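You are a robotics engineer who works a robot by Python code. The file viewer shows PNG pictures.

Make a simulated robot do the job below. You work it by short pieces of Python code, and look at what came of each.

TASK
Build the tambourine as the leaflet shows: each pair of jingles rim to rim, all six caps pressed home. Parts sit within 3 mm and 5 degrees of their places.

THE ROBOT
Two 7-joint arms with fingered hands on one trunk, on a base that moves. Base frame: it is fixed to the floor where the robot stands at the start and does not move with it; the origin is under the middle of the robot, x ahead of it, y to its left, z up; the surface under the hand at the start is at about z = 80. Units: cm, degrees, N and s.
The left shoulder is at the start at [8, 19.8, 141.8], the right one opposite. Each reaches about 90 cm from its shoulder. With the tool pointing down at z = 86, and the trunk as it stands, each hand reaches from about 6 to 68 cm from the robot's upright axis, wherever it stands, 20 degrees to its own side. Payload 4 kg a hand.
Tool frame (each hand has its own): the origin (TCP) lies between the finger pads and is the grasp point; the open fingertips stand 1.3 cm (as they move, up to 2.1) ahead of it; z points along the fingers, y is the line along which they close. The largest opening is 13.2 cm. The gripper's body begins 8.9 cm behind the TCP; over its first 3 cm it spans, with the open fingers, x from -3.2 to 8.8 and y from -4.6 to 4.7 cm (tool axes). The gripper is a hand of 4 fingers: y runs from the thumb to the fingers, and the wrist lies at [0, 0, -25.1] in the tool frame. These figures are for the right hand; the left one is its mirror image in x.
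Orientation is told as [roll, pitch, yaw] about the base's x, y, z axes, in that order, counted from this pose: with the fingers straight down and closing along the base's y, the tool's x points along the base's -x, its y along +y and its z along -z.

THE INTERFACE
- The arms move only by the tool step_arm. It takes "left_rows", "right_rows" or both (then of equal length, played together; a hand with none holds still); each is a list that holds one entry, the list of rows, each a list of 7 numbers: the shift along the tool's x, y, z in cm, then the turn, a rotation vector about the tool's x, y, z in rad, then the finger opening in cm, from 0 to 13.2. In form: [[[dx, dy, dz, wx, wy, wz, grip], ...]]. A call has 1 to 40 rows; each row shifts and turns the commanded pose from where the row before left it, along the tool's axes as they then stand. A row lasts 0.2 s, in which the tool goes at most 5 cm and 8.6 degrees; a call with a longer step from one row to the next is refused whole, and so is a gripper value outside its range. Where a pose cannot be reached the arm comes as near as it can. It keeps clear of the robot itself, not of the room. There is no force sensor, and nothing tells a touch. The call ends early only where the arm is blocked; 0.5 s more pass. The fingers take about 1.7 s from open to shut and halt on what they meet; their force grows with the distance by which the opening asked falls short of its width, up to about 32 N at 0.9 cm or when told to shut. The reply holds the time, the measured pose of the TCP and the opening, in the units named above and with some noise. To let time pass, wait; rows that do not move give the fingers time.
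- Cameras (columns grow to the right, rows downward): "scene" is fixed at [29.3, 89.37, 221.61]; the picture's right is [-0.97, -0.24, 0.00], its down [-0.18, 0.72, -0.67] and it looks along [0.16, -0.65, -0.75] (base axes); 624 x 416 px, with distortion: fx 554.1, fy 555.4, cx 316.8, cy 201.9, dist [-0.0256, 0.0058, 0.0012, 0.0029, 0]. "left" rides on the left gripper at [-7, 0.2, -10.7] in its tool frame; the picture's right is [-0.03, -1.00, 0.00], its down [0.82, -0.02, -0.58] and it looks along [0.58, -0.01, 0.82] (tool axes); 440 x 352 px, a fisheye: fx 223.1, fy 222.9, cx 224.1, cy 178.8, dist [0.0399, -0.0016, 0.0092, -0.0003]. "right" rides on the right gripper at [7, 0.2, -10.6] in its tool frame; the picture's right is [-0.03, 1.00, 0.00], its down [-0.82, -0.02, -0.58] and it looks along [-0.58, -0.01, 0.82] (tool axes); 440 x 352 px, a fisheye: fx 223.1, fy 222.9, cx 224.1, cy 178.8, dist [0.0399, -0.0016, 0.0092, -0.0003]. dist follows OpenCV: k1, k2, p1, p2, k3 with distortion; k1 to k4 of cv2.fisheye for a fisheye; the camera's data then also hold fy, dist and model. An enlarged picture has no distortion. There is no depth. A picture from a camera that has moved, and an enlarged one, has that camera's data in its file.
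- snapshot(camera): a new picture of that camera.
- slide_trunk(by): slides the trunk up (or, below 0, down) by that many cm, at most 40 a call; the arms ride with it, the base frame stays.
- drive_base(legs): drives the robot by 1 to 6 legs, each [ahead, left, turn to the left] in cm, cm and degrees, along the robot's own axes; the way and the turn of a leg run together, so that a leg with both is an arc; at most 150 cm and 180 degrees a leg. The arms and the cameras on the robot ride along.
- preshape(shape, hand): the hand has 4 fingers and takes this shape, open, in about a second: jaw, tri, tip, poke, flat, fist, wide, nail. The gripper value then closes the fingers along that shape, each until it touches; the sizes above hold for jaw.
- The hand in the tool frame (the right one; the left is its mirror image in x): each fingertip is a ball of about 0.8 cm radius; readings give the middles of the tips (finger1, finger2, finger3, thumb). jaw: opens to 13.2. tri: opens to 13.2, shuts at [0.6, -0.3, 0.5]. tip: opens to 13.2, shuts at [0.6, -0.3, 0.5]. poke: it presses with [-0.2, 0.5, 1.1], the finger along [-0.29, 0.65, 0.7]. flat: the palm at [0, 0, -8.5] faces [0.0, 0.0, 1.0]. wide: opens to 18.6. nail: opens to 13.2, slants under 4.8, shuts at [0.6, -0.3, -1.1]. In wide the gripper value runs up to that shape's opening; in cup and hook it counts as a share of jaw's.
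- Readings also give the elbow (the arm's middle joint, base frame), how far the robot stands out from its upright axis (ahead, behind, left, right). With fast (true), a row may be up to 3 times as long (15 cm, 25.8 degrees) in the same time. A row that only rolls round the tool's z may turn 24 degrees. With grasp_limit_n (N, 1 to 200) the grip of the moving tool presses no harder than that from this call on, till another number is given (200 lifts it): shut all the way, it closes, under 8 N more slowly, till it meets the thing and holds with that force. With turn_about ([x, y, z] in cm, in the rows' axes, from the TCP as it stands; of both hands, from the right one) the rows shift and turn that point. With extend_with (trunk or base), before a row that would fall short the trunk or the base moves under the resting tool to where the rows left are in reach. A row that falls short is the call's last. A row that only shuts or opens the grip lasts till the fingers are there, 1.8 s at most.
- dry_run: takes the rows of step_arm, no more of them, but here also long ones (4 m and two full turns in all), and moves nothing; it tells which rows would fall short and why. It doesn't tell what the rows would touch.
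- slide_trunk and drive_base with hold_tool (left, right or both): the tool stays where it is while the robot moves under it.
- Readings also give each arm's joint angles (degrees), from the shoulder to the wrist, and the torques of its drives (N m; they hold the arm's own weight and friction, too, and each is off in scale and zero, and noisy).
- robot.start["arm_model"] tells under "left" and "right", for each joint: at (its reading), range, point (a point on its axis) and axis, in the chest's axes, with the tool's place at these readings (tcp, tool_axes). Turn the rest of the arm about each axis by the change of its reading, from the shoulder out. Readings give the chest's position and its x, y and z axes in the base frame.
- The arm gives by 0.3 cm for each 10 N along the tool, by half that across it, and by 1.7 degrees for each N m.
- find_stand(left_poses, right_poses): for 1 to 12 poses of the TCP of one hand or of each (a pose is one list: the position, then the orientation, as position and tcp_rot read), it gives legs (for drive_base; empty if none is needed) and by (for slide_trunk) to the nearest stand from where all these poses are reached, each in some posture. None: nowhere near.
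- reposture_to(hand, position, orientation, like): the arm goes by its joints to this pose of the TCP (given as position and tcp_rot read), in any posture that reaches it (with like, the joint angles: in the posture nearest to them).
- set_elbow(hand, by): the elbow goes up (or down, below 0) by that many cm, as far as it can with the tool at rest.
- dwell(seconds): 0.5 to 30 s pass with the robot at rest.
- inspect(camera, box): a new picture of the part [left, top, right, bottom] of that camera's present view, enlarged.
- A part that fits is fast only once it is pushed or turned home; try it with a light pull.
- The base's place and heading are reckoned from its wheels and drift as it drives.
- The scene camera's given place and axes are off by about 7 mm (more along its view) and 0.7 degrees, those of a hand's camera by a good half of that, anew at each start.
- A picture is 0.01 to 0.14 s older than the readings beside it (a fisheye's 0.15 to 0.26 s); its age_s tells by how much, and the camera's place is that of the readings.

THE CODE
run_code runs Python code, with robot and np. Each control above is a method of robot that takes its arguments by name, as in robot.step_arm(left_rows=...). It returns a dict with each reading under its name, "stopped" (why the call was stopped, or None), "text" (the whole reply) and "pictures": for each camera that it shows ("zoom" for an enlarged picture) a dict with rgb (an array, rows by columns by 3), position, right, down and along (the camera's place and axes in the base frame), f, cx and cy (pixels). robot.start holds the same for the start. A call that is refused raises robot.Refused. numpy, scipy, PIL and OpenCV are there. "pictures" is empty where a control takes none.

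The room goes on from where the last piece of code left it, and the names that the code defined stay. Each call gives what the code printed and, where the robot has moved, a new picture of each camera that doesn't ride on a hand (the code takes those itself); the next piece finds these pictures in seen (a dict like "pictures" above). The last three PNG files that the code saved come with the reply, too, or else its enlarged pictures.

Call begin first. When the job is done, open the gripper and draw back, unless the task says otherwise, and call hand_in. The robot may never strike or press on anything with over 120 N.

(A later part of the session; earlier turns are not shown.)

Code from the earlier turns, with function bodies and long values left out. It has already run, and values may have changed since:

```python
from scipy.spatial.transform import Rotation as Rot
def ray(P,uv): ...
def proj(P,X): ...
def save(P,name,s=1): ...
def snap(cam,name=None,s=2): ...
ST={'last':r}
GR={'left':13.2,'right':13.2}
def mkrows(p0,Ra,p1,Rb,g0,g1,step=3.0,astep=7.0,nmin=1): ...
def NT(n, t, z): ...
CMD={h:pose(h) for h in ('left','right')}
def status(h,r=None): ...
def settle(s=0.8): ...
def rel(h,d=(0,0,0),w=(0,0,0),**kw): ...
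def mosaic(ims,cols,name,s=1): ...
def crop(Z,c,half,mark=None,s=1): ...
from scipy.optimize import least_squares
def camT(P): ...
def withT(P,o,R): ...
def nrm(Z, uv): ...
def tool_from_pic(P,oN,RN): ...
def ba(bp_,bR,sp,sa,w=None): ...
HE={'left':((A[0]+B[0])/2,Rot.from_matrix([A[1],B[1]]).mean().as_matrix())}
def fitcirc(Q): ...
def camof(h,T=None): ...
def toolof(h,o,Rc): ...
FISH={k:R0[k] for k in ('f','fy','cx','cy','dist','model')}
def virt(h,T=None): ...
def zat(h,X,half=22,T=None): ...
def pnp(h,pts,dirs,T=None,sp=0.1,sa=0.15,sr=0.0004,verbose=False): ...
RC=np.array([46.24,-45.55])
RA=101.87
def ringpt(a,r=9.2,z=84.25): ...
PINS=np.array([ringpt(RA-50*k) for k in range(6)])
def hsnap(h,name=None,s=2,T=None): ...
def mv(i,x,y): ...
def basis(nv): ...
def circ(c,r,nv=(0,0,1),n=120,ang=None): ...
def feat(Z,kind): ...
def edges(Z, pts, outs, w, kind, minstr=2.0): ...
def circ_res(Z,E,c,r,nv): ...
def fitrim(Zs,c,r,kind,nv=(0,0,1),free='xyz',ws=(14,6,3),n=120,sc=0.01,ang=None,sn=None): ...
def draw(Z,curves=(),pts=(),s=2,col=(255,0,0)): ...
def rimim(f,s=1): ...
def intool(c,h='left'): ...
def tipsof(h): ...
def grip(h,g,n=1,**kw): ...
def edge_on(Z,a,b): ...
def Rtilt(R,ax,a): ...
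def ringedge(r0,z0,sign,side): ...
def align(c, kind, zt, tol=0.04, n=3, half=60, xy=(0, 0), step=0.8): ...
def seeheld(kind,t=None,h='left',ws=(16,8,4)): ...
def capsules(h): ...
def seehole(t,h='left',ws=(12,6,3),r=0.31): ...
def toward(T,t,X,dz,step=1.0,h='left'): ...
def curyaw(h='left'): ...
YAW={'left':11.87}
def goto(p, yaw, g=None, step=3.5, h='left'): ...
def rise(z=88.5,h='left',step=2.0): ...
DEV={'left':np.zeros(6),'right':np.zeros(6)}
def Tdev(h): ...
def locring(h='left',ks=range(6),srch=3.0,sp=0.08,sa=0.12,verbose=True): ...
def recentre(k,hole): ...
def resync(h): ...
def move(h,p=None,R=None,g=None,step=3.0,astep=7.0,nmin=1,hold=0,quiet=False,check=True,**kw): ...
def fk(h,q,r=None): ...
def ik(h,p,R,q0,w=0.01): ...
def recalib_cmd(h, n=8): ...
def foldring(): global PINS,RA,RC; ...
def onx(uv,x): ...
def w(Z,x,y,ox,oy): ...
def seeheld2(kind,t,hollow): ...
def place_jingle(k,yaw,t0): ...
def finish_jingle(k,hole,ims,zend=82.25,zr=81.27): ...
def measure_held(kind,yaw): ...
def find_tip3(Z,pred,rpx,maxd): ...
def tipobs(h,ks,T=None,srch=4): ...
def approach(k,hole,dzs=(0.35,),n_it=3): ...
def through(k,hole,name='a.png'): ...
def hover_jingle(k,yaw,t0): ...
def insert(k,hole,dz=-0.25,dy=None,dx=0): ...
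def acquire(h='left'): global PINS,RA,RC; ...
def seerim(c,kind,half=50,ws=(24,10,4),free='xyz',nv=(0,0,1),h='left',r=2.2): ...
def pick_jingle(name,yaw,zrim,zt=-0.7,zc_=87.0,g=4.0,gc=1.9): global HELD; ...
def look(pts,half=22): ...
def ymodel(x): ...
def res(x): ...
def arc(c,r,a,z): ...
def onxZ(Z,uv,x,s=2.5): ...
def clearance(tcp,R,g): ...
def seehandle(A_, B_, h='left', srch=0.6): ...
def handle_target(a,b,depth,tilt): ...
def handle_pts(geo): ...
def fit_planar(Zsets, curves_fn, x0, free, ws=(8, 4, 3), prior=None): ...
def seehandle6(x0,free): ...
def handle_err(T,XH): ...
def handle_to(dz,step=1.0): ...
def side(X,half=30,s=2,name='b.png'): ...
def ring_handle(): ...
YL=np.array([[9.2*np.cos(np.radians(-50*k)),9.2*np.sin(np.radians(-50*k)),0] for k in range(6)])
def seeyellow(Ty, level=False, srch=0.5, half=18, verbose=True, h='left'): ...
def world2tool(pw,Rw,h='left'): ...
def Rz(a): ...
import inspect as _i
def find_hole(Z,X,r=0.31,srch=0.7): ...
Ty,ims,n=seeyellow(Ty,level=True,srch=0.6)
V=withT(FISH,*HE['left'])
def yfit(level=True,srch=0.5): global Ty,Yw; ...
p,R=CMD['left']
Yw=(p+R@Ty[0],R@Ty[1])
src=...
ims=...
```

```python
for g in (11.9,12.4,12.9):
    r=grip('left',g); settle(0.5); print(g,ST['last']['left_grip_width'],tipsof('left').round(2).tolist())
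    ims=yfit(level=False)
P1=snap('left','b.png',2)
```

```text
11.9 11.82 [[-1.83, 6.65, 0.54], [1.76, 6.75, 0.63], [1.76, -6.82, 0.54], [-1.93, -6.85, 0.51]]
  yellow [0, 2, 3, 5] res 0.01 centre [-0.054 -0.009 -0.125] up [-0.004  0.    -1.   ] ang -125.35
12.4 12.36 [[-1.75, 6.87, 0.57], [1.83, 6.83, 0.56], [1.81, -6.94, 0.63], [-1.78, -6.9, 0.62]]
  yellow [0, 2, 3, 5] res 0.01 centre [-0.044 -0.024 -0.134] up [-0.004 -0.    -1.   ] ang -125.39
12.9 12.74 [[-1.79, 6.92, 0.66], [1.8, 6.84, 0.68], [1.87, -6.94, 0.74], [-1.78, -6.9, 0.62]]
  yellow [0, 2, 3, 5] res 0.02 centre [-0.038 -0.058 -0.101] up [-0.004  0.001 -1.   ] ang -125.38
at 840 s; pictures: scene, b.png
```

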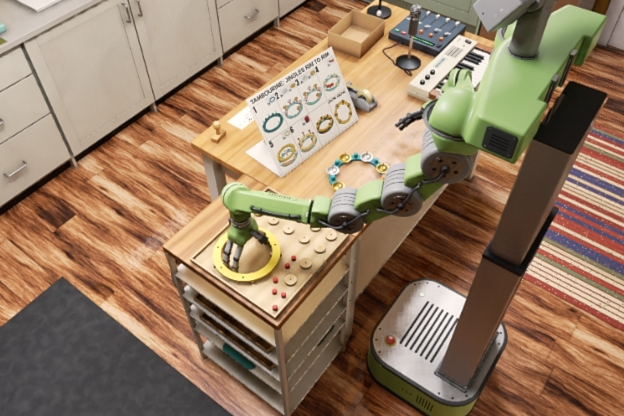

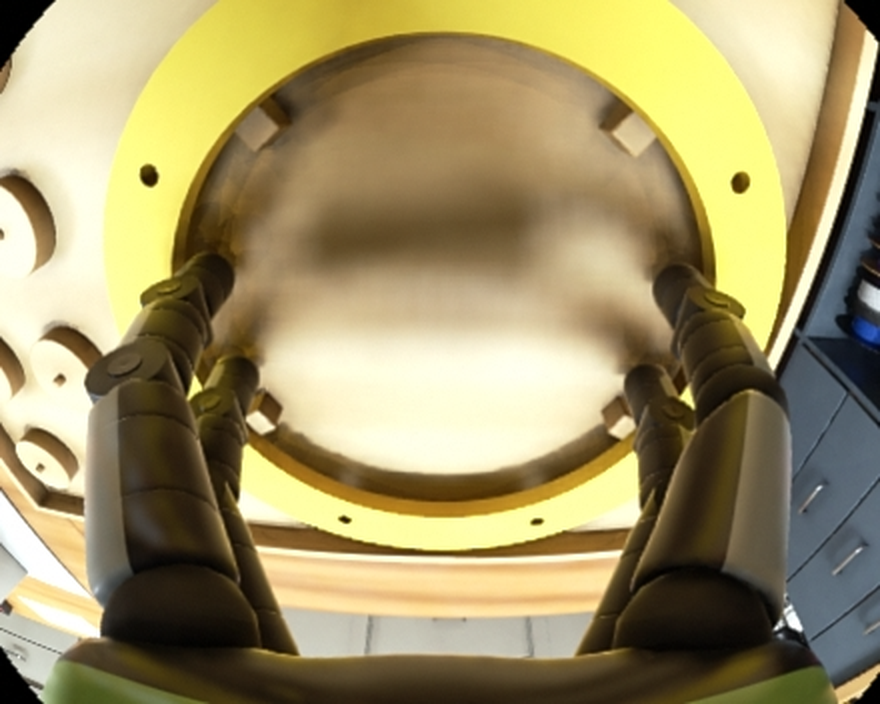

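```python
def heldfit(level=False,srch=0.5):
    global Ty
    Ty,ims,n=seeyellow(Ty,level=level,srch=srch); return ims
rel('left',[0,0,0.4],step=0.2); settle(0.5); ims=heldfit()
rel('left',[0,0,0.5],step=0.25); settle(0.5); ims=heldfit()
print(tipsof('left').round(2).tolist())
P1=snap('left','b.png',2)
```

```text
left pos [73.82 -3.67 82.81] NT [69.82  24.251 82.81 ] rpy [0.1, -0.1, 156.5] grip 12.64 err [ 0.085 -0.054  0.009] [-0.052  0.131 -0.5  ] j [24.8, 28.3, 10.4, 55.8, 141.2, 116.2, 25.0] stopped None t 840.8
  yellow [0, 2, 3, 5] res 0.05 centre [-0.033  0.101 -0.118] up [ 0.001 -0.008 -1.   ] ang -125.44
left pos [73.84 -3.6  83.25] NT [69.812 24.323 83.25 ] rpy [0.1, -0.1, 156.5] grip 12.64 err [ 0.105  0.016 -0.051] [-0.052  0.131 -0.5  ] j [24.8, 28.0, 11.0, 56.3, 140.5, 117.4, 24.4] stopped None t 842.2
  yellow [0, 2, 3, 5] res 0.02 centre [-0.04   0.091 -0.108] up [-0.006 -0.008 -1.   ] ang -125.51
[[-1.83, 6.95, 0.65], [1.8, 7.03, 0.59], [1.87, -6.76, 0.61], [-1.84, -6.83, 0.58]]
at 843 s; pictures: scene, b.png
```

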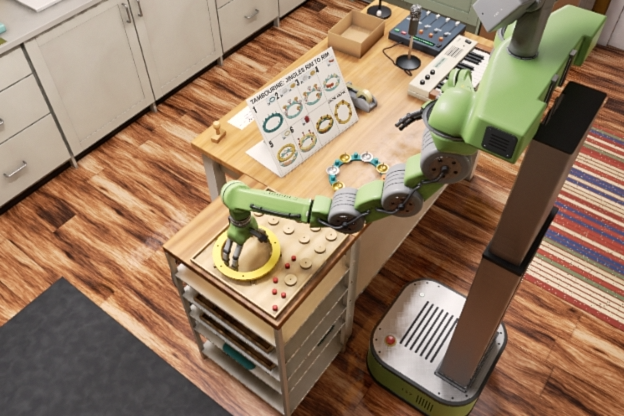

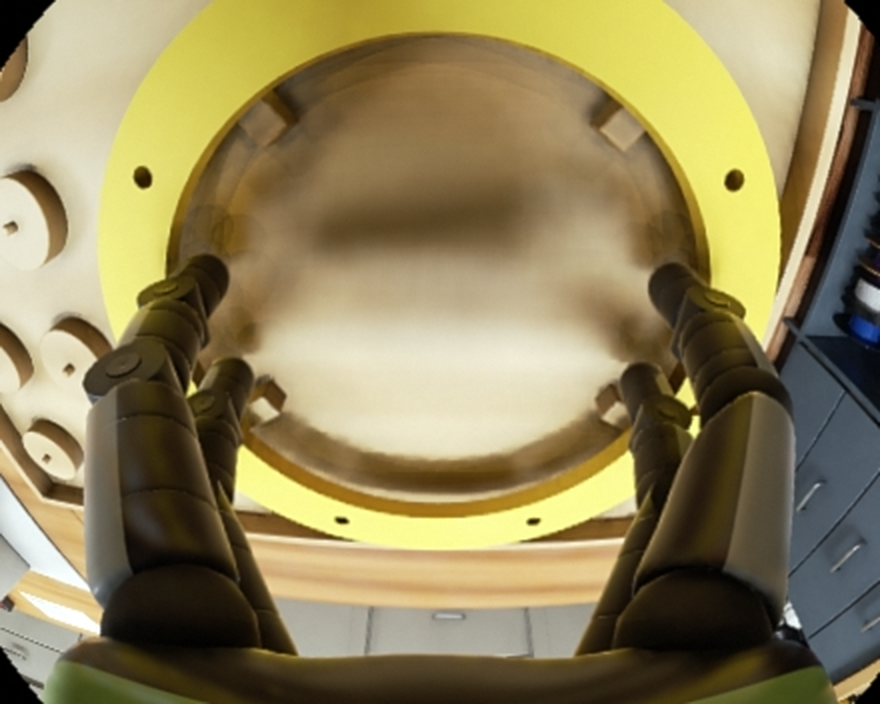

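```python
rel('left',[0,0,1.2],step=0.4); settle(3.0); ims=heldfit()
p,R=CMD['left']
move('left',[p[0],p[1],91.0],step=1.0); settle(1.0); ims=heldfit()
p,R=CMD['left']
rows=mkrows(p,R,np.r_[RC,91.0],R,GR['left'],GR['left'],2.0,7,1)+mkrows(np.r_[RC,91.0],R,np.r_[RC,83.3],R,GR['left'],GR['left'],2.0,7,1)
print(len(rows),robot.dry_run(left_rows=[rows])['text'][:400])
P1=snap('left','b.png',2)
print(DEV)
```

```text
left pos [73.8  -3.6  84.46] NT [69.775 24.308 84.46 ] rpy [0.0, -0.1, 157.1] grip 12.58 err [ 0.065  0.016 -0.041] [0.039 0.092 0.1  ] j [24.7, 27.4, 12.6, 57.4, 138.8, 120.4, 23.1] stopped None t 844.1
  yellow [0, 2, 3, 5] res 0.05 centre [-0.031  0.269 -0.136] up [-0.019 -0.018 -1.   ] ang -125.64
left pos [73.74 -3.82 90.93] NT [69.802 24.082 90.93 ] rpy [0.0, -0.1, 157.1] grip 12.46 err [ 0.005 -0.204 -0.07 ] [0.039 0.092 0.1  ] j [24.6, 24.5, 22.2, 60.3, 128.5, 136.5, 12.9] stopped None t 848.9
  yellow [0, 2, 3, 5] res 0.04 centre [-0.031  0.278 -0.104] up [-0.034 -0.018 -0.999] ang -125.76
30 every row is in reach
left fingertips at the last pose, as now bent (base frame): [[42.4, -51.8, 82.7], [45.7, -53.2, 82.8], [51.1, -40.5, 82.6], [47.8, -39.1, 82.6]]
{'left': array([ 0.   ,  0.   ,  0.151,  0.002, -0.001,  0.   ]), 'right': array([0., 0., 0., 0., 0., 0.])}
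at 850 s; pictures: scene, b.png
```

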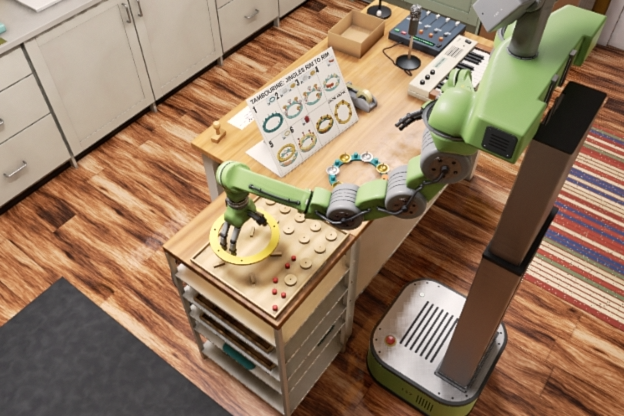

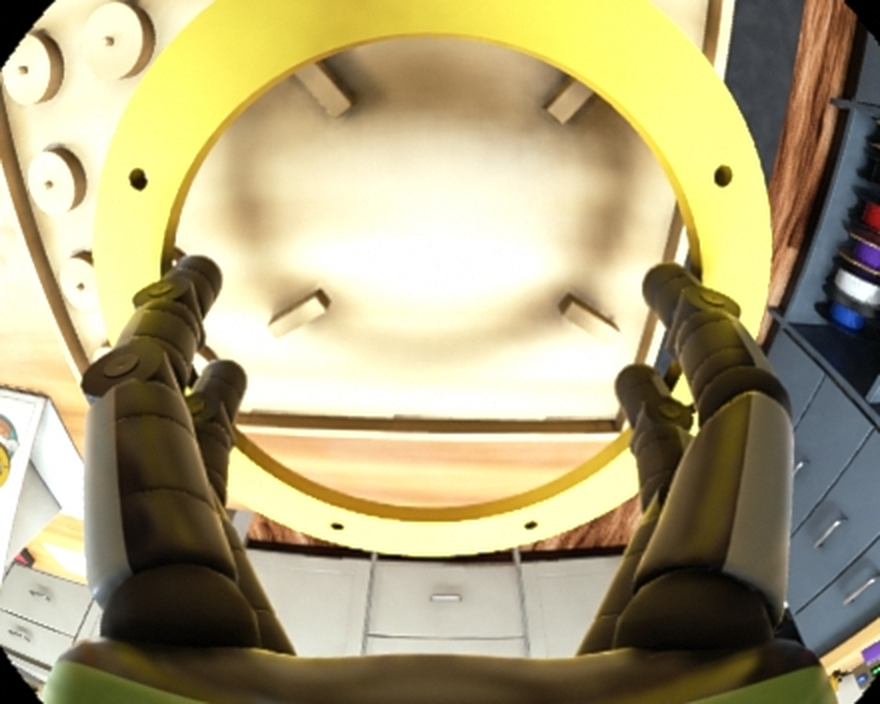

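```python
p,R=CMD['left']
move('left',[p[0],p[1],84.0],step=1.5); settle(0.5); ims=heldfit(); print(tipsof('left').round(2).tolist())
for i in range(2):
    settle(3.0); ims=heldfit(); print(ST['last']['left_grip_width'],tipsof('left').round(2).tolist())
```

```text
left pos [73.78 -3.7  84.05] NT [69.794 24.208 84.05 ] rpy [0.0, -0.1, 157.1] grip 12.5 err [ 0.045 -0.084  0.05 ] [0.039 0.092 0.1  ] j [24.6, 27.5, 12.1, 57.1, 139.4, 119.4, 23.8] stopped None t 851.6
  yellow [0, 2, 3, 5] res 0.07 centre [-0.034  0.251 -0.051] up [-0.051 -0.016 -0.999] ang -125.89
[[-1.76, 7.17, 0.81], [1.78, 7.19, 0.56], [1.81, -6.55, 0.63], [-1.89, -6.62, 0.7]]
  yellow [0, 5] res 0.0 centre [0.001 0.069 0.422] up [-0.06  -0.013 -0.998] ang -126.07
12.3 [[-1.82, 7.04, 0.38], [1.78, 7.14, 0.52], [1.78, -6.81, 0.5], [-1.89, -6.83, 0.57]]
  yellow [0, 5] res 0.0 centre [0.008 0.028 0.736] up [-0.065 -0.012 -0.998] ang -126.24
12.38 [[-1.75, 7.03, 0.62], [1.76, 6.99, 0.42], [1.78, -6.81, 0.5], [-1.93, -6.81, 0.6]]
at 858 s; pictures: scene, 2179_zoom.png, 2180_zoom.png, 2181_zoom.png
```

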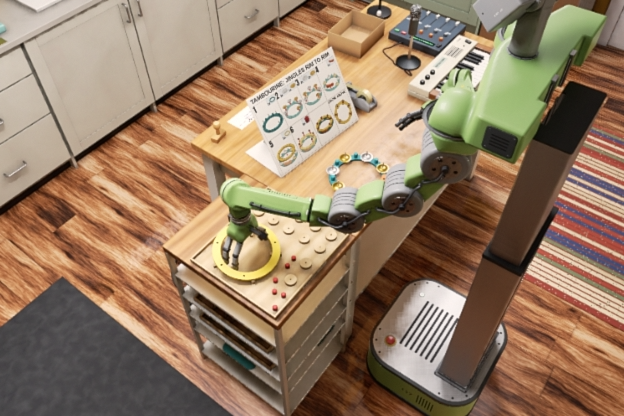

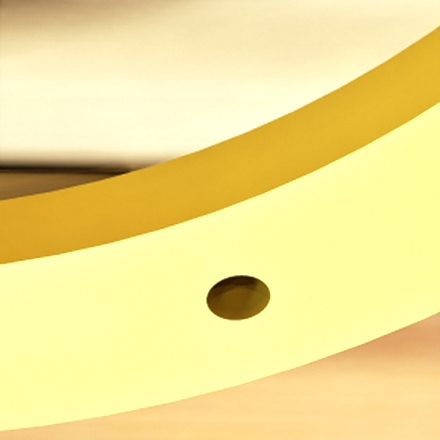

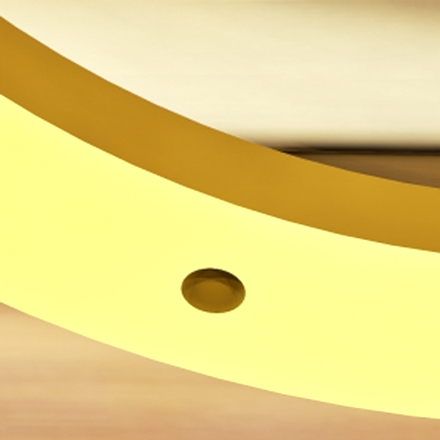

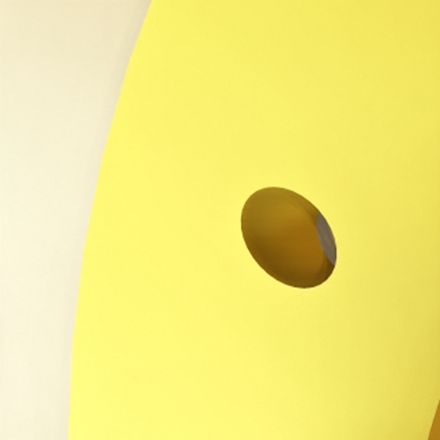

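```python
rel('left',[0,0,-0.9],step=0.45,check=False); settle(0.5)
P1=snap('left','b.png',2)
print(tipsof('left').round(2).tolist())
Ysave=Yw
ims=yfit(level=False,srch=0.8); print(Yw)
```

```text
left pos [73.97 -3.85 83.45] NT [70.026 24.14  83.45 ] rpy [0.5, -0.6, 157.0] grip 12.59 err [ 0.235 -0.234  0.35 ] [-0.226  0.748  0.003] j [24.8, 29.0, 10.8, 55.2, 140.6, 117.8, 24.5] stopped None t 859.4
[[-1.8, 7.1, 0.63], [1.82, 7.11, 0.62], [1.82, -6.73, 0.68], [-1.92, -6.65, 0.64]]
  yellow [0, 5] res 0.0 centre [0.006 0.05  0.577] up [-0.004 -0.003 -1.   ] ang -126.27
(array([73.722, -3.664, 82.523]), array([[-0.23 , -0.973, -0.002],
       [ 0.973, -0.23 ,  0.004],
       [-0.004, -0.001,  1.   ]]))
at 860 s; pictures: scene, b.png
```

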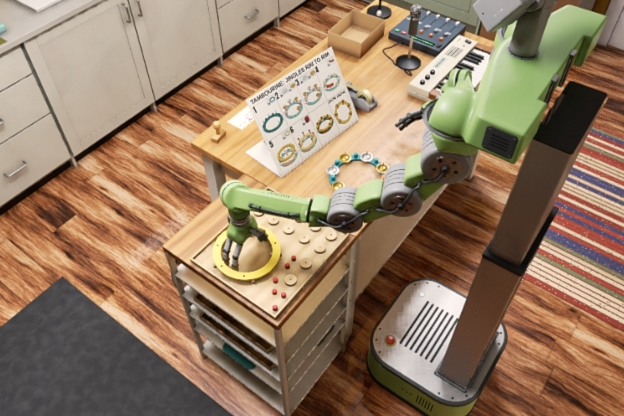

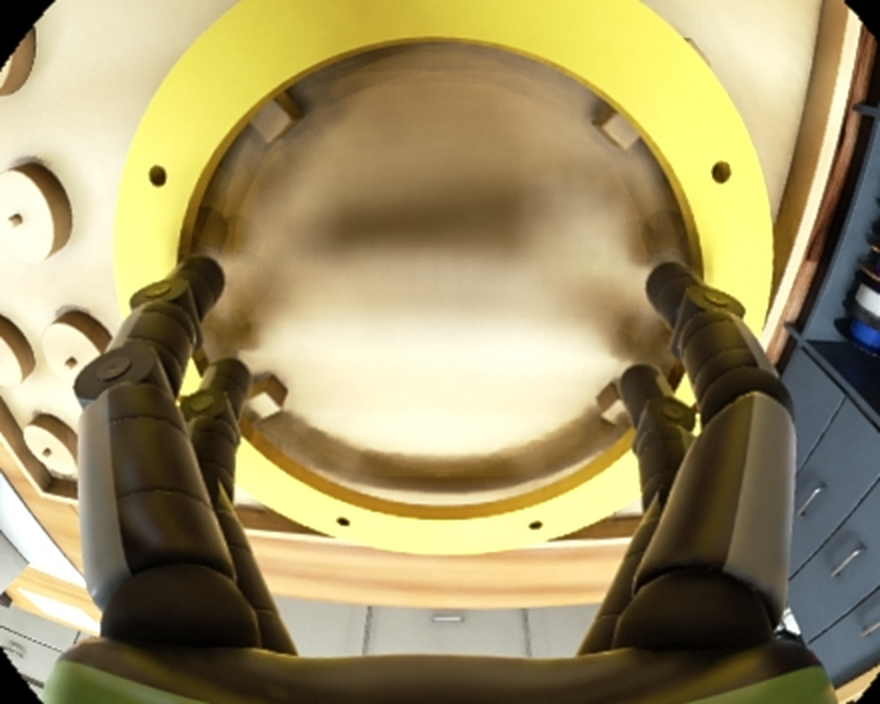

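```python
rel('left',[0,0,0.4],step=0.4,check=False); settle(0.5)
P1=snap('left','b.png',2)
V=withT(FISH,*HE['left'])
def coarse(P,uvs,ks):
    global Ty
    def res(x):
        Rr=Rot.from_rotvec(x[3:]).as_matrix()@Ty[1]
        return np.r_[np.array([proj(V,Ty[0]+x[:3]+Rr@YL[k])-u for k,u in zip(ks,uvs)]).ravel(),x*0.1]
    x=least_squares(res,np.zeros(6)).x; Ty=(Ty[0]+x[:3],Rot.from_rotvec(x[3:]).as_matrix()@Ty[1]); print('coarse',Ty[0],Ty[1][:,2],np.abs(res(x)).max())
coarse(P1,np.array([[721,172],[536,525],[343,522],[157,176]])/2-0.25,[0,2,3,5])
ims=heldfit(srch=0.8); mosaic(ims,4,'a.png',1)
print(tipsof('left').round(2).tolist())
```

```text
left pos [73.94 -3.87 83.47] NT [70.006 24.11  83.47 ] rpy [0.1, -0.2, 157.1] grip 12.57 err [ 0.205 -0.254 -0.03 ] [-0.014  0.223  0.1  ] j [24.7, 28.0, 11.2, 56.4, 140.4, 117.7, 24.6] stopped None t 860.8
coarse [-0.021  0.188  0.272] [-0.061  0.021 -0.998] 8.685470122504057
  yellow [0, 2, 3, 5] res 0.03 centre [0.003 0.261 0.251] up [-0.058  0.018 -0.998] ang -126.42
[[-1.92, 7.25, 0.61], [1.79, 7.14, 0.49], [1.86, -6.6, 0.73], [-1.85, -6.58, 0.69]]
at 861 s; pictures: scene, b.png, a.png
```

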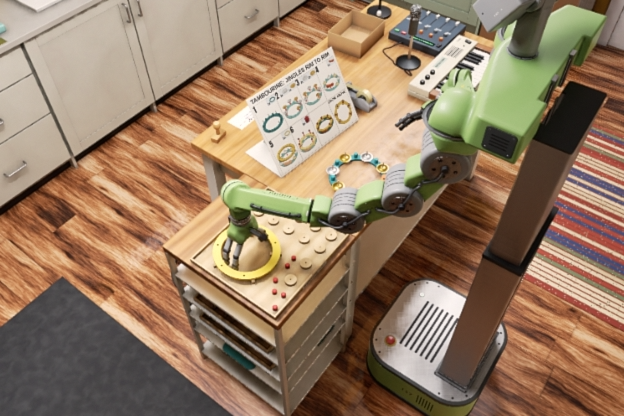

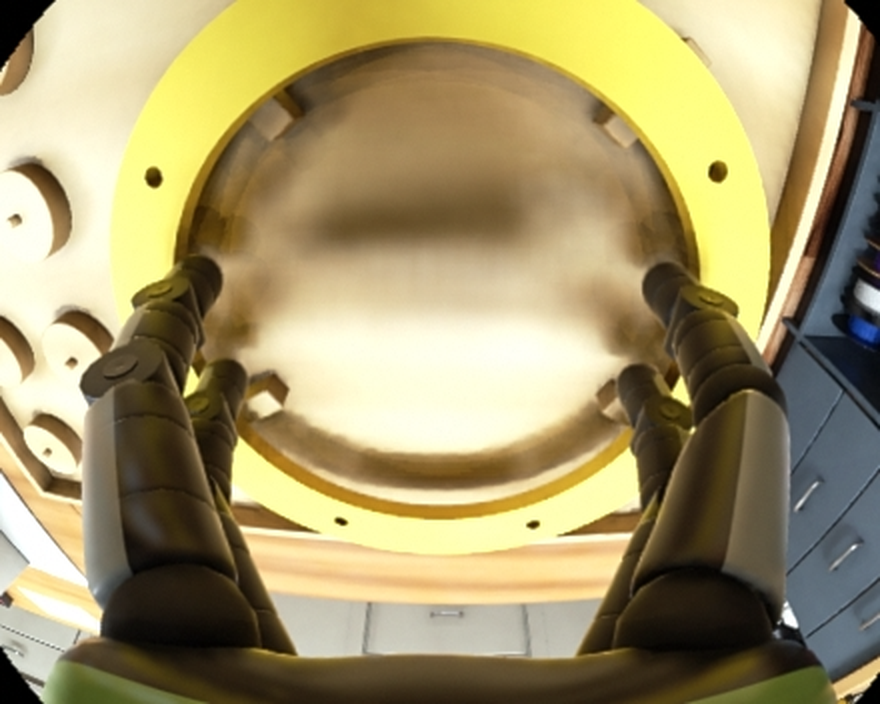

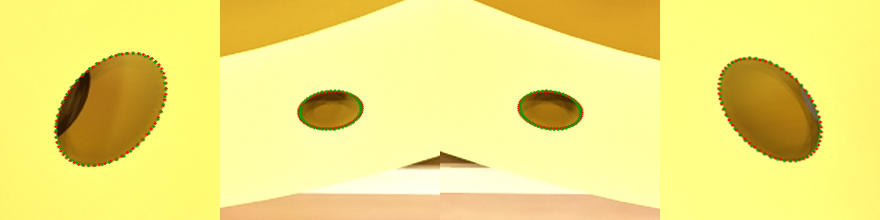

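```python
def pose_for(Tt,c,ang):
    # hand pose that puts the held ring (tool pose Tt) level at centre c, hole0 angle ang
    Rw=Rot.from_euler('z',ang,degrees=True).as_matrix(); R=Rw@Tt[1].T; return np.array(c)-R@Tt[0],R
c0=Ysave[0].copy(); a0=np.degrees(np.arctan2(Ysave[1][1,0],Ysave[1][0,0])); print(c0,a0)
p,R=pose_for(Ty,c0+[0,0,0.5],a0); move('left',p,R,step=0.5,astep=1.5,check=False)
p,R=pose_for(Ty,c0+[0,0,0.0],a0); move('left',p,R,step=0.3,check=False); settle(0.5); ims=heldfit()
grip('left',11.4); settle(0.5); ims=heldfit()
p,R=CMD['left']; Yw=(p+R@Ty[0],R@Ty[1]); print(Yw)
move('left',Yw[0]+[0,0,0.3],157.0,step=0.5,astep=1.5,check=False); settle(0.5); ims=yfit(); print(Yw)
P1=snap('left','b.png',2)
```

```text
[73.723 -3.548 82.502] 102.38099340610496
left pos [74.03 -3.53 83.28] NT [69.962 24.459 83.28 ] rpy [1.1, -3.0, 155.7] grip 12.58 err [ 0.188 -0.22   0.031] [-0.168 -0.268 -0.195] j [24.8, 32.3, 9.5, 51.1, 139.7, 118.2, 23.0] stopped None t 862.4
left pos [74.05 -3.41 82.86] NT [69.935 24.578 82.86 ] rpy [0.9, -3.1, 155.9] grip 12.39 err [ 0.208 -0.1    0.111] [ 0.056 -0.259 -0.006] j [24.9, 32.5, 8.9, 50.7, 140.4, 116.9, 23.6] stopped None t 863.4
  yellow [0, 2, 3, 5] res 0.02 centre [0.003 0.252 0.229] up [-0.052  0.018 -0.999] ang -126.45
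  yellow [0, 2, 3, 5] res 0.04 centre [0.04  0.312 0.214] up [-0.057  0.019 -0.998] ang -126.48
(array([73.738, -3.61 , 82.539]), array([[-0.215, -0.977,  0.001],
       [ 0.977, -0.215, -0.001],
       [ 0.001,  0.   ,  1.   ]]))
left pos [73.88 -3.8  82.99] NT [69.924 24.153 82.99 ] rpy [0.0, 0.0, 156.8] grip 11.32 err [ 0.142 -0.19   0.151] [ 0.   0.  -0.2] j [24.7, 27.8, 10.8, 56.3, 141.1, 116.5, 25.0] stopped None t 866.1
  yellow [0, 2, 3, 5] res 0.04 centre [ 0.023 -0.065  0.36 ] up [-0.    -0.001 -1.   ] ang -125.62
(array([73.785, -3.558, 82.479]), array([[-0.218, -0.976,  0.   ],
       [ 0.976, -0.218,  0.001],
       [-0.001,  0.001,  1.   ]]))
at 867 s; pictures: scene, b.png
```

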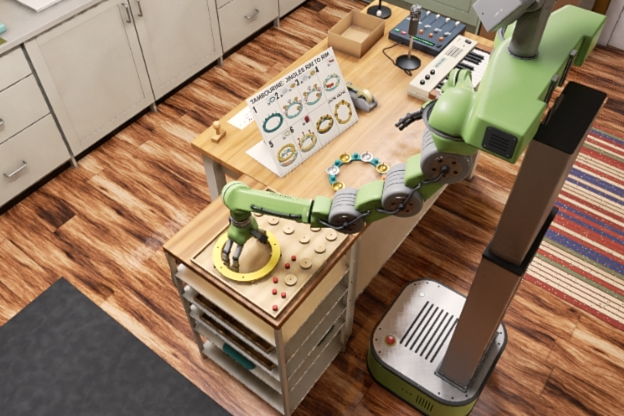

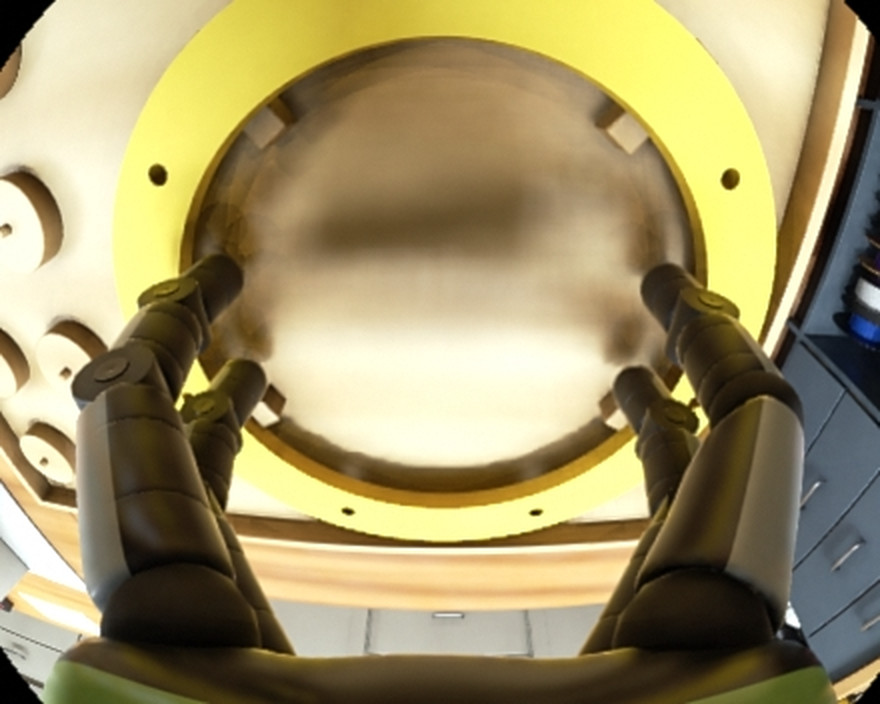

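```python
move('left',Yw[0]+[0,0,-0.2],157.0,step=0.3,check=False); settle(0.5); ims=yfit()
move('left',Yw[0]+[0,0,-0.42],157.0,step=0.3,check=False); settle(0.5); ims=yfit()
for g in (12.0,12.7):
    r=grip('left',g,grasp_limit_n=200); settle(0.5); print(g,ST['last']['left_grip_width'],tipsof('left').round(2).tolist())
ims=heldfit()
rel('left',[0,0,0.7],step=0.25,check=False); settle(0.5); ims=heldfit()
for i in range(4):
    settle(2.0); ims=heldfit(); print(ST['last']['left_grip_width'],tipsof('left').round(2).tolist())
    if Ty[0][2]>0.0 or abs(Ty[1][0,2])>0.04: break
P1=snap('left','b.png',2)
```

```text
left pos [73.96 -3.62 82.4 ] NT [69.931 24.349 82.4  ] rpy [-0.1, 0.0, 156.8] grip 11.32 err [ 0.175 -0.062  0.121] [ 0.092 -0.039 -0.2  ] j [24.7, 28.6, 9.9, 55.3, 141.9, 114.8, 25.9] stopped None t 867.3
  yellow [0, 2, 3, 5] res 0.02 centre [-0.06  -0.001 -0.172] up [-0.    -0.002 -1.   ] ang -125.6
left pos [73.91 -3.57 82.15] NT [69.866 24.377 82.15 ] rpy [-0.1, 0.0, 156.8] grip 11.32 err [ 0.18  -0.035  0.119] [ 0.092 -0.039 -0.2  ] j [24.8, 28.4, 9.7, 55.4, 142.2, 114.3, 26.1] stopped None t 868.5
  yellow [0, 2, 3, 5] res 0.04 centre [ 0.049 -0.017 -0.49 ] up [-0.001 -0.002 -1.   ] ang -125.6
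12.0 11.94 [[-1.8, 6.81, 0.61], [1.83, 6.8, 0.47], [1.84, -6.88, 0.45], [-1.78, -6.8, 0.49]]
12.7 12.7 [[-1.75, 6.86, 0.59], [1.81, 7.04, 0.68], [1.86, -6.98, 0.55], [-1.85, -7.06, 0.61]]
  yellow [0, 2, 3, 5] res 0.04 centre [ 0.053 -0.048 -0.454] up [-0.    -0.001 -1.   ] ang -125.62
left pos [73.87 -3.66 82.66] NT [69.862 24.279 82.66 ] rpy [-0.1, 0.0, 156.8] grip 12.45 err [ 0.14  -0.125 -0.071] [ 0.092 -0.039 -0.2  ] j [24.8, 28.1, 10.4, 55.9, 141.5, 115.6, 25.3] stopped None t 872.6
  yellow [0, 2, 3, 5] res 0.07 centre [ 0.046 -0.049 -0.461] up [-0.001 -0.002 -1.   ] ang -125.68
  yellow [0, 2, 3, 5] res 0.07 centre [ 0.051  0.048 -0.469] up [ 0.003 -0.008 -1.   ] ang -125.67
12.58 [[-1.81, 7.07, 0.59], [1.87, 7.1, 0.51], [1.74, -6.84, 0.51], [-1.73, -6.85, 0.64]]
  yellow [0, 2, 3, 5] res 0.04 centre [ 0.05   0.073 -0.462] up [ 0.001 -0.009 -1.   ] ang -125.66
12.66 [[-1.81, 7.07, 0.59], [1.76, 7.12, 0.64], [1.74, -6.84, 0.51], [-1.73, -6.85, 0.64]]
  yellow [0, 2, 3, 5] res 0.04 centre [ 0.046  0.003 -0.456] up [-0.004 -0.006 -1.   ] ang -125.68
12.53 [[-1.82, 7.05, 0.6], [1.82, 7.18, 0.48], [1.73, -6.98, 0.6], [-1.73, -6.85, 0.64]]
  yellow [0, 2, 3, 5] res 0.02 centre [ 0.042  0.017 -0.455] up [-0.011 -0.008 -1.   ] ang -125.66
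12.53 [[-1.82, 7.05, 0.6], [1.82, 7.18, 0.48], [1.73, -6.98, 0.6], [-1.79, -6.94, 0.45]]
at 881 s; pictures: scene, b.png
```

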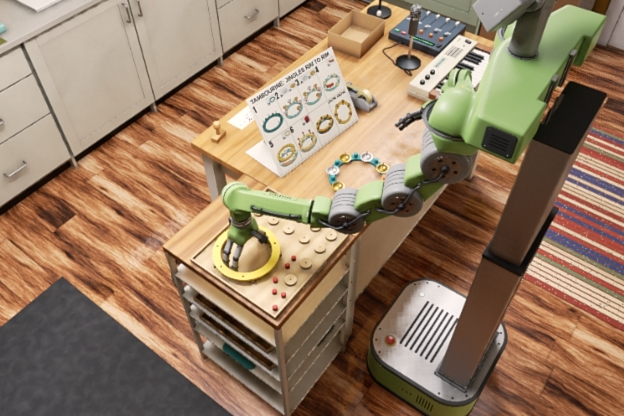

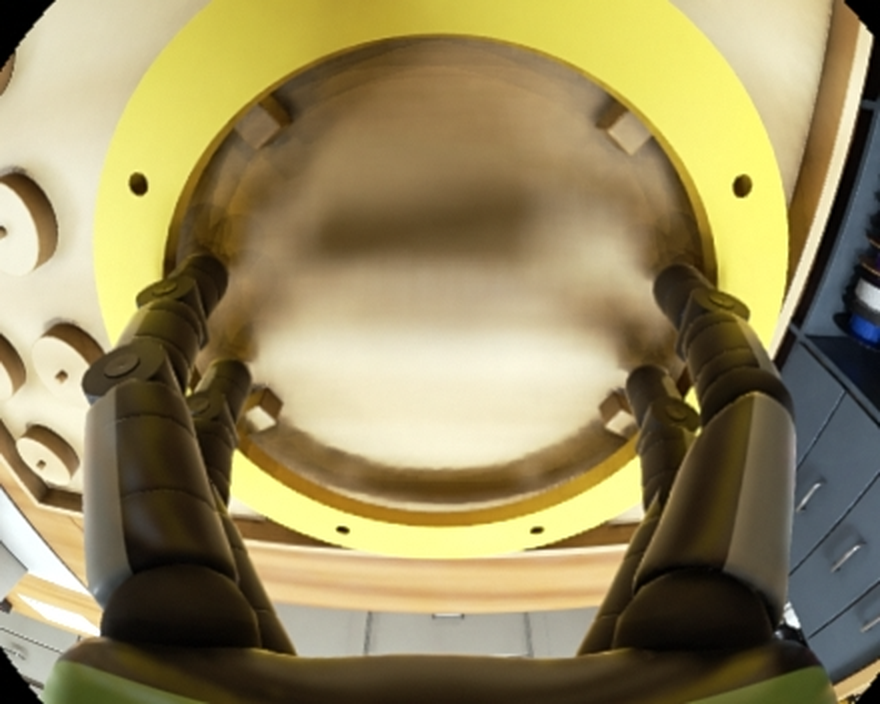

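```python
for i in range(3):
    settle(2.0); ims=heldfit()
ok=Ty[0][2]<-0.35 and abs(Ty[1][0,2])<0.035
if ok:
    p,R=CMD['left']; move('left',[p[0],p[1],89.0],step=1.2); settle(0.5); ims=heldfit()
P1=snap('left','b.png',2)
```

```text
yellow [0, 2, 3, 5] res 0.28 centre [ 0.052  0.364 -0.534] up [-0.01  -0.021 -1.   ] ang -125.55
  yellow [0, 2, 3, 5] res 0.07 centre [ 0.066  0.085 -0.418] up [ 0.006 -0.014 -1.   ] ang -125.62
  yellow [0, 2, 3, 5] res 0.02 centre [ 0.063  0.079 -0.447] up [ 0.003 -0.011 -1.   ] ang -125.61
left pos [73.99 -3.52 88.96] NT [69.921 24.453 88.96 ] rpy [-0.1, 0.1, 156.8] grip 12.5 err [ 0.26   0.015 -0.04 ] [ 0.053 -0.131 -0.2  ] j [24.8, 25.3, 19.2, 59.8, 132.2, 131.2, 16.0] stopped None t 889.1
  yellow [0, 2, 3, 5] res 0.04 centre [ 0.062  0.079 -0.439] up [ 0.002 -0.011 -1.   ] ang -125.63
at 890 s; pictures: scene, b.png
```

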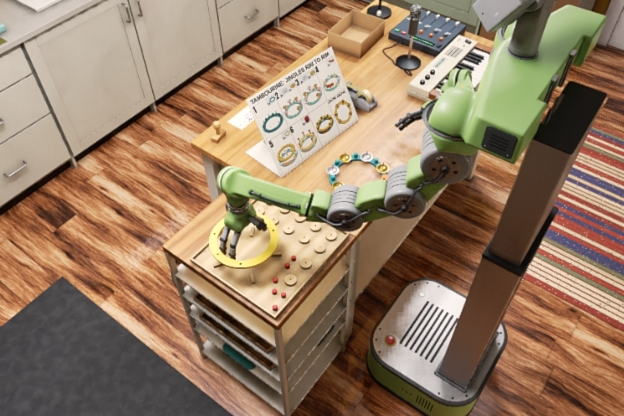

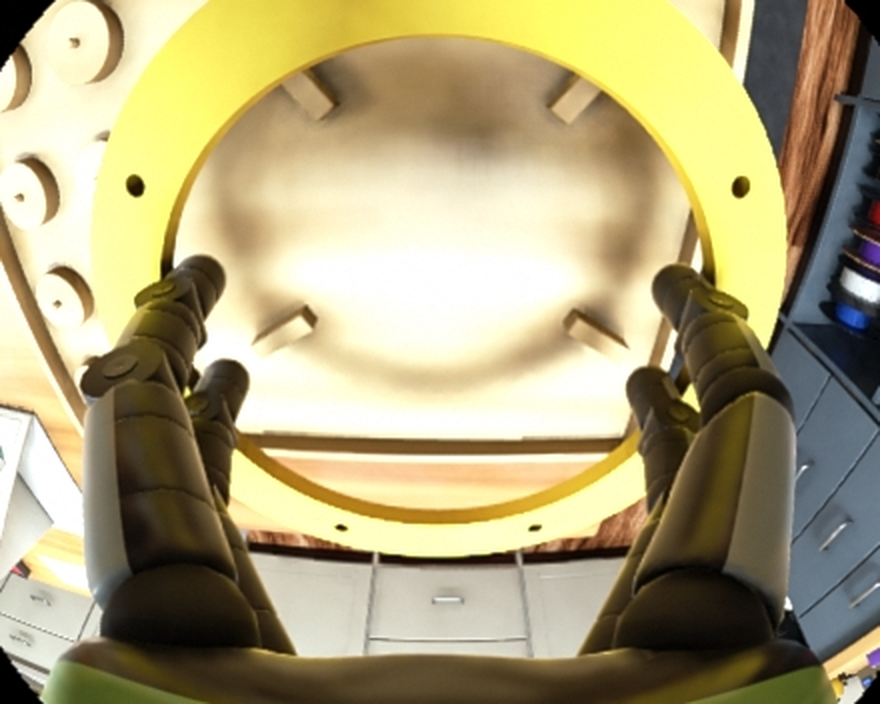

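```python
move('left',NT(62,5,89.5),step=2.5,quiet=True)
p,R=pose_for(Ty,np.r_[RC,90.0],RA)
move('left',p,R,step=2.5); settle(0.6); ims=heldfit()
P1=hsnap('left'); save(draw(P1,[],[proj(P1,x) for x in PINS],2) if False else P1['rgb'],'b.png',2)
print([proj(P1,x).round() for x in PINS])
T,ims2,n=locring(sp=0.25,sa=0.4,srch=4)
mosaic(ims2,6,'a.png',2)
```

```text
left pos [ 46.49 -45.97  89.58] NT [ 60.325 -25.207  89.58 ] rpy [-0.5, -0.1, 156.2] grip 12.65 err [-0.183 -0.161  0.018] [-0.034  0.221  0.081] j [-36.4, 16.0, 18.0, 77.9, 120.4, 146.6, 65.3] stopped None t 895.6
  yellow [0, 2, 3, 5] res 0.06 centre [ 0.094  0.05  -0.442] up [ 0.014 -0.009 -1.   ] ang -125.6
[array([325.,  73.]), array([321., 164.]), array([259., 215.]), array([180., 215.]), array([117., 164.]), array([114.,  72.])]
  loc [0, 1, 2, 4, 5] res [0.1 0.6 0.3 0.7 1. ] dev [-0.142 -0.28   0.032] [-0.052  0.277 -0.017]
at 896 s; pictures: scene, b.png, a.png
```

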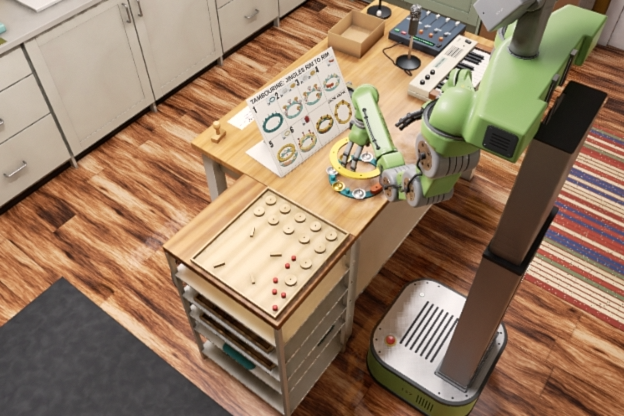

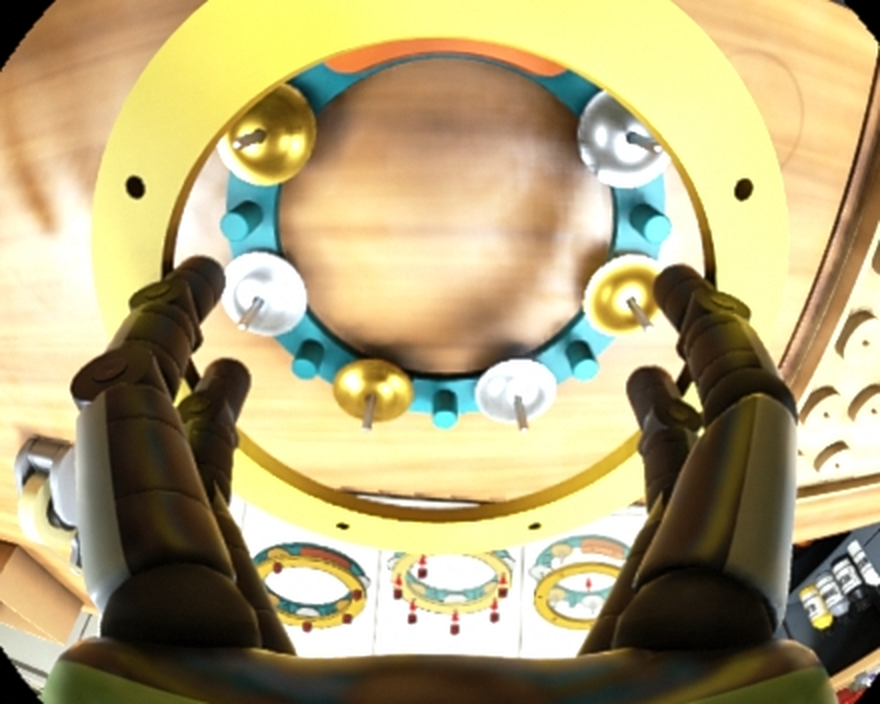

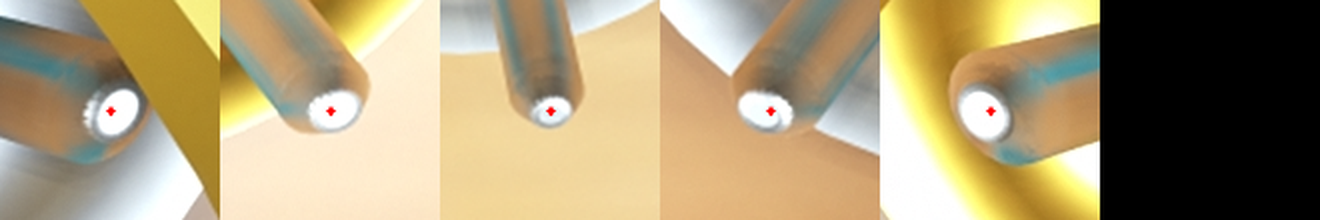

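```python
def holes_err(T):
    H=np.array([T[0]+T[1]@(Ty[0]+Ty[1]@(y+[0,0,-0.8])) for y in YL]); return H-PINS
def ystep(gap,T,step=0.8):
    # move so that the ring's underside is level, gap above the pin tips, holes over pins; T: believed true hand pose
    pd,Rd=pose_for(Ty,np.r_[RC,84.25+0.8+gap],RA); p,R=CMD['left']
    dR=Rd@T[1].T
    move('left',p+(pd-T[0]),dR@R,step=step,quiet=True,check=False); settle(0.6)
print(holes_err(T).round(2))
ystep(3.0,T); ims=heldfit(); T,ims2,n=locring(ks=[1,2,3,4],sp=0.12,sa=0.15,srch=3); print(holes_err(T).round(2))
P1=hsnap('left','b.png',2,T=T); mosaic(ims2,6,'a.png',2); snap('right','c.png',2); status('left')
```

```text
[[-0.1  -0.26  5.07]
 [-0.11 -0.27  4.94]
 [-0.11 -0.27  4.84]
 [-0.12 -0.27  4.85]
 [-0.12 -0.26  4.95]
 [-0.11 -0.26  5.08]]
  yellow [0, 2, 3, 5] res 0.04 centre [ 0.093  0.089 -0.437] up [ 0.013 -0.01  -1.   ] ang -125.6
  loc [1, 2, 4] res [0.1 0.5 0.2] dev [-0.085 -0.276  0.082] [ 0.059  0.151 -0.174]
[[ 0.07 -0.03  3.04]
 [ 0.06 -0.05  3.06]
 [ 0.04 -0.06  3.07]
 [ 0.02 -0.05  3.06]
 [ 0.02 -0.03  3.04]
 [ 0.03 -0.01  3.02]]
left pos [ 46.73 -45.57  87.63] NT [ 60.398 -24.746  87.63 ] rpy [-0.8, 0.9, 156.2] grip 12.52 err [-0.049 -0.025  0.055] [0.198 0.078 0.044] j [-36.4, 16.0, 14.6, 78.8, 124.6, 140.3, 70.0] stopped None t 897.7
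at 898 s; pictures: scene, b.png, a.png, c.png
```

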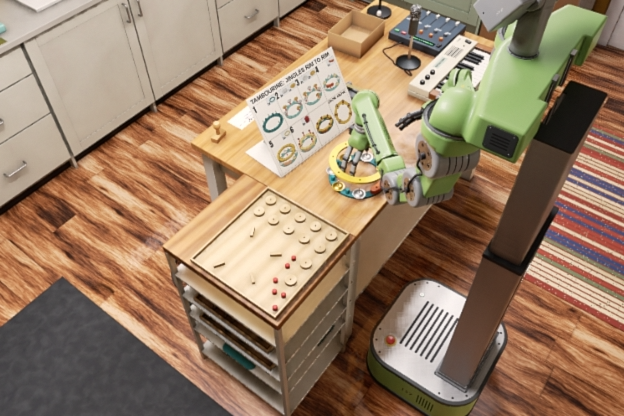

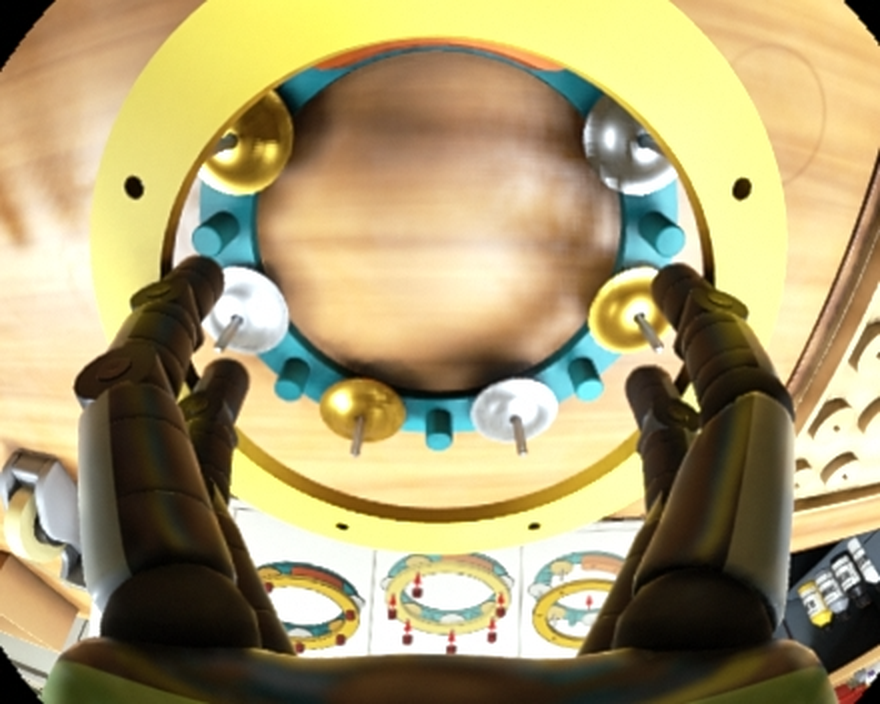

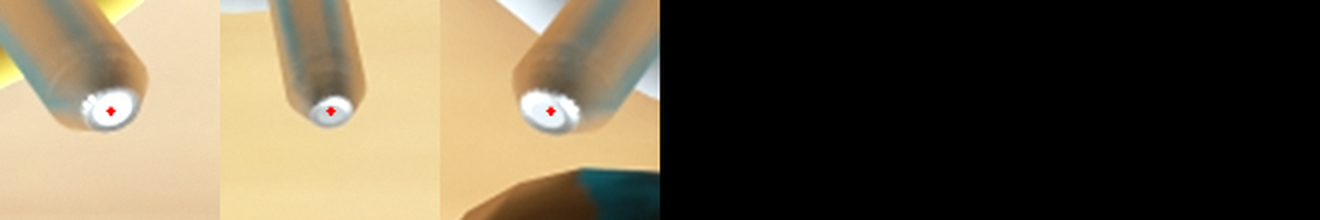

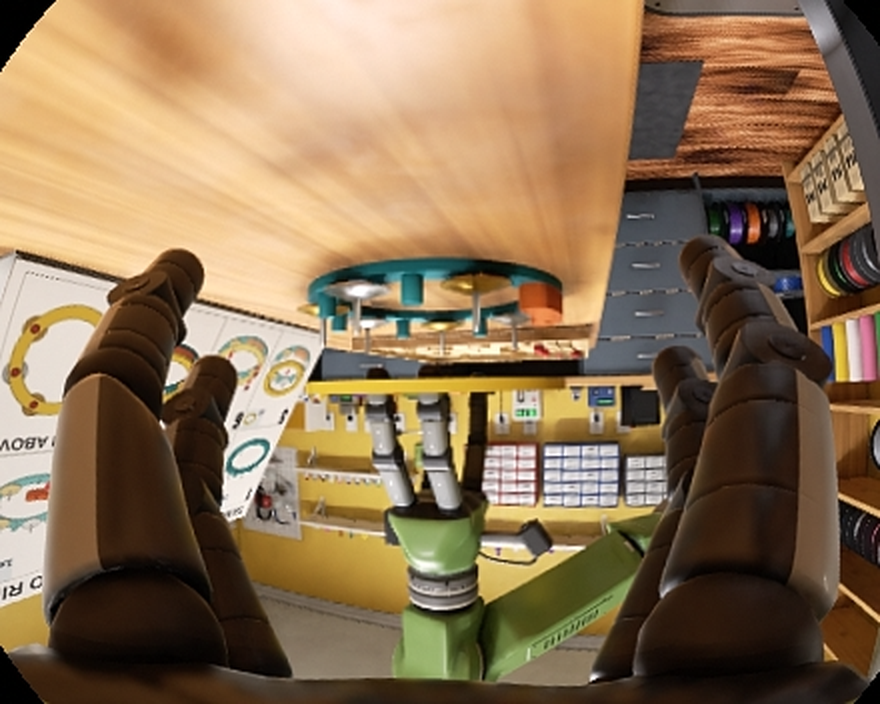

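```python
POST=np.array([np.r_[ringpt(RA-25-50*k)[:2],82.6] for k in range(5)]); 
def seeposts(T,ks=range(5),r=0.6,free='xyr',ws=(14,8,4)):
    out={}; ims=[]
    for k in ks:
        Z=zat('left',POST[k],20,T)
        if Z is None: continue
        try: g=fitrim(Z,POST[k],r,'S',free=free,ws=ws,n=60,sc=0.008)
        except Exception as e: print(k,e); continue
        g['Z']=Z; out[k]=g; ims.append(crop(rimim(g),proj(Z,g['c']),130))
        print('  post',k,(g['c']-POST[k]).round(3),round(g['r'],3),round(g['inl'],2))
    return out,ims
out,ims=seeposts(T); mosaic(ims,5,'a.png',1.4)
```

```text
  post 0 [-0.046 -0.03   0.   ] 0.668 0.85
  post 1 [-0.101 -0.007  0.   ] 0.689 0.83
  post 2 [-0.08   0.028  0.   ] 0.689 0.7
  post 3 [-0.043  0.035  0.   ] 0.671 0.8
  post 4 [-0.015  0.043  0.   ] 0.669 0.78
at 898 s; pictures: a.png
```

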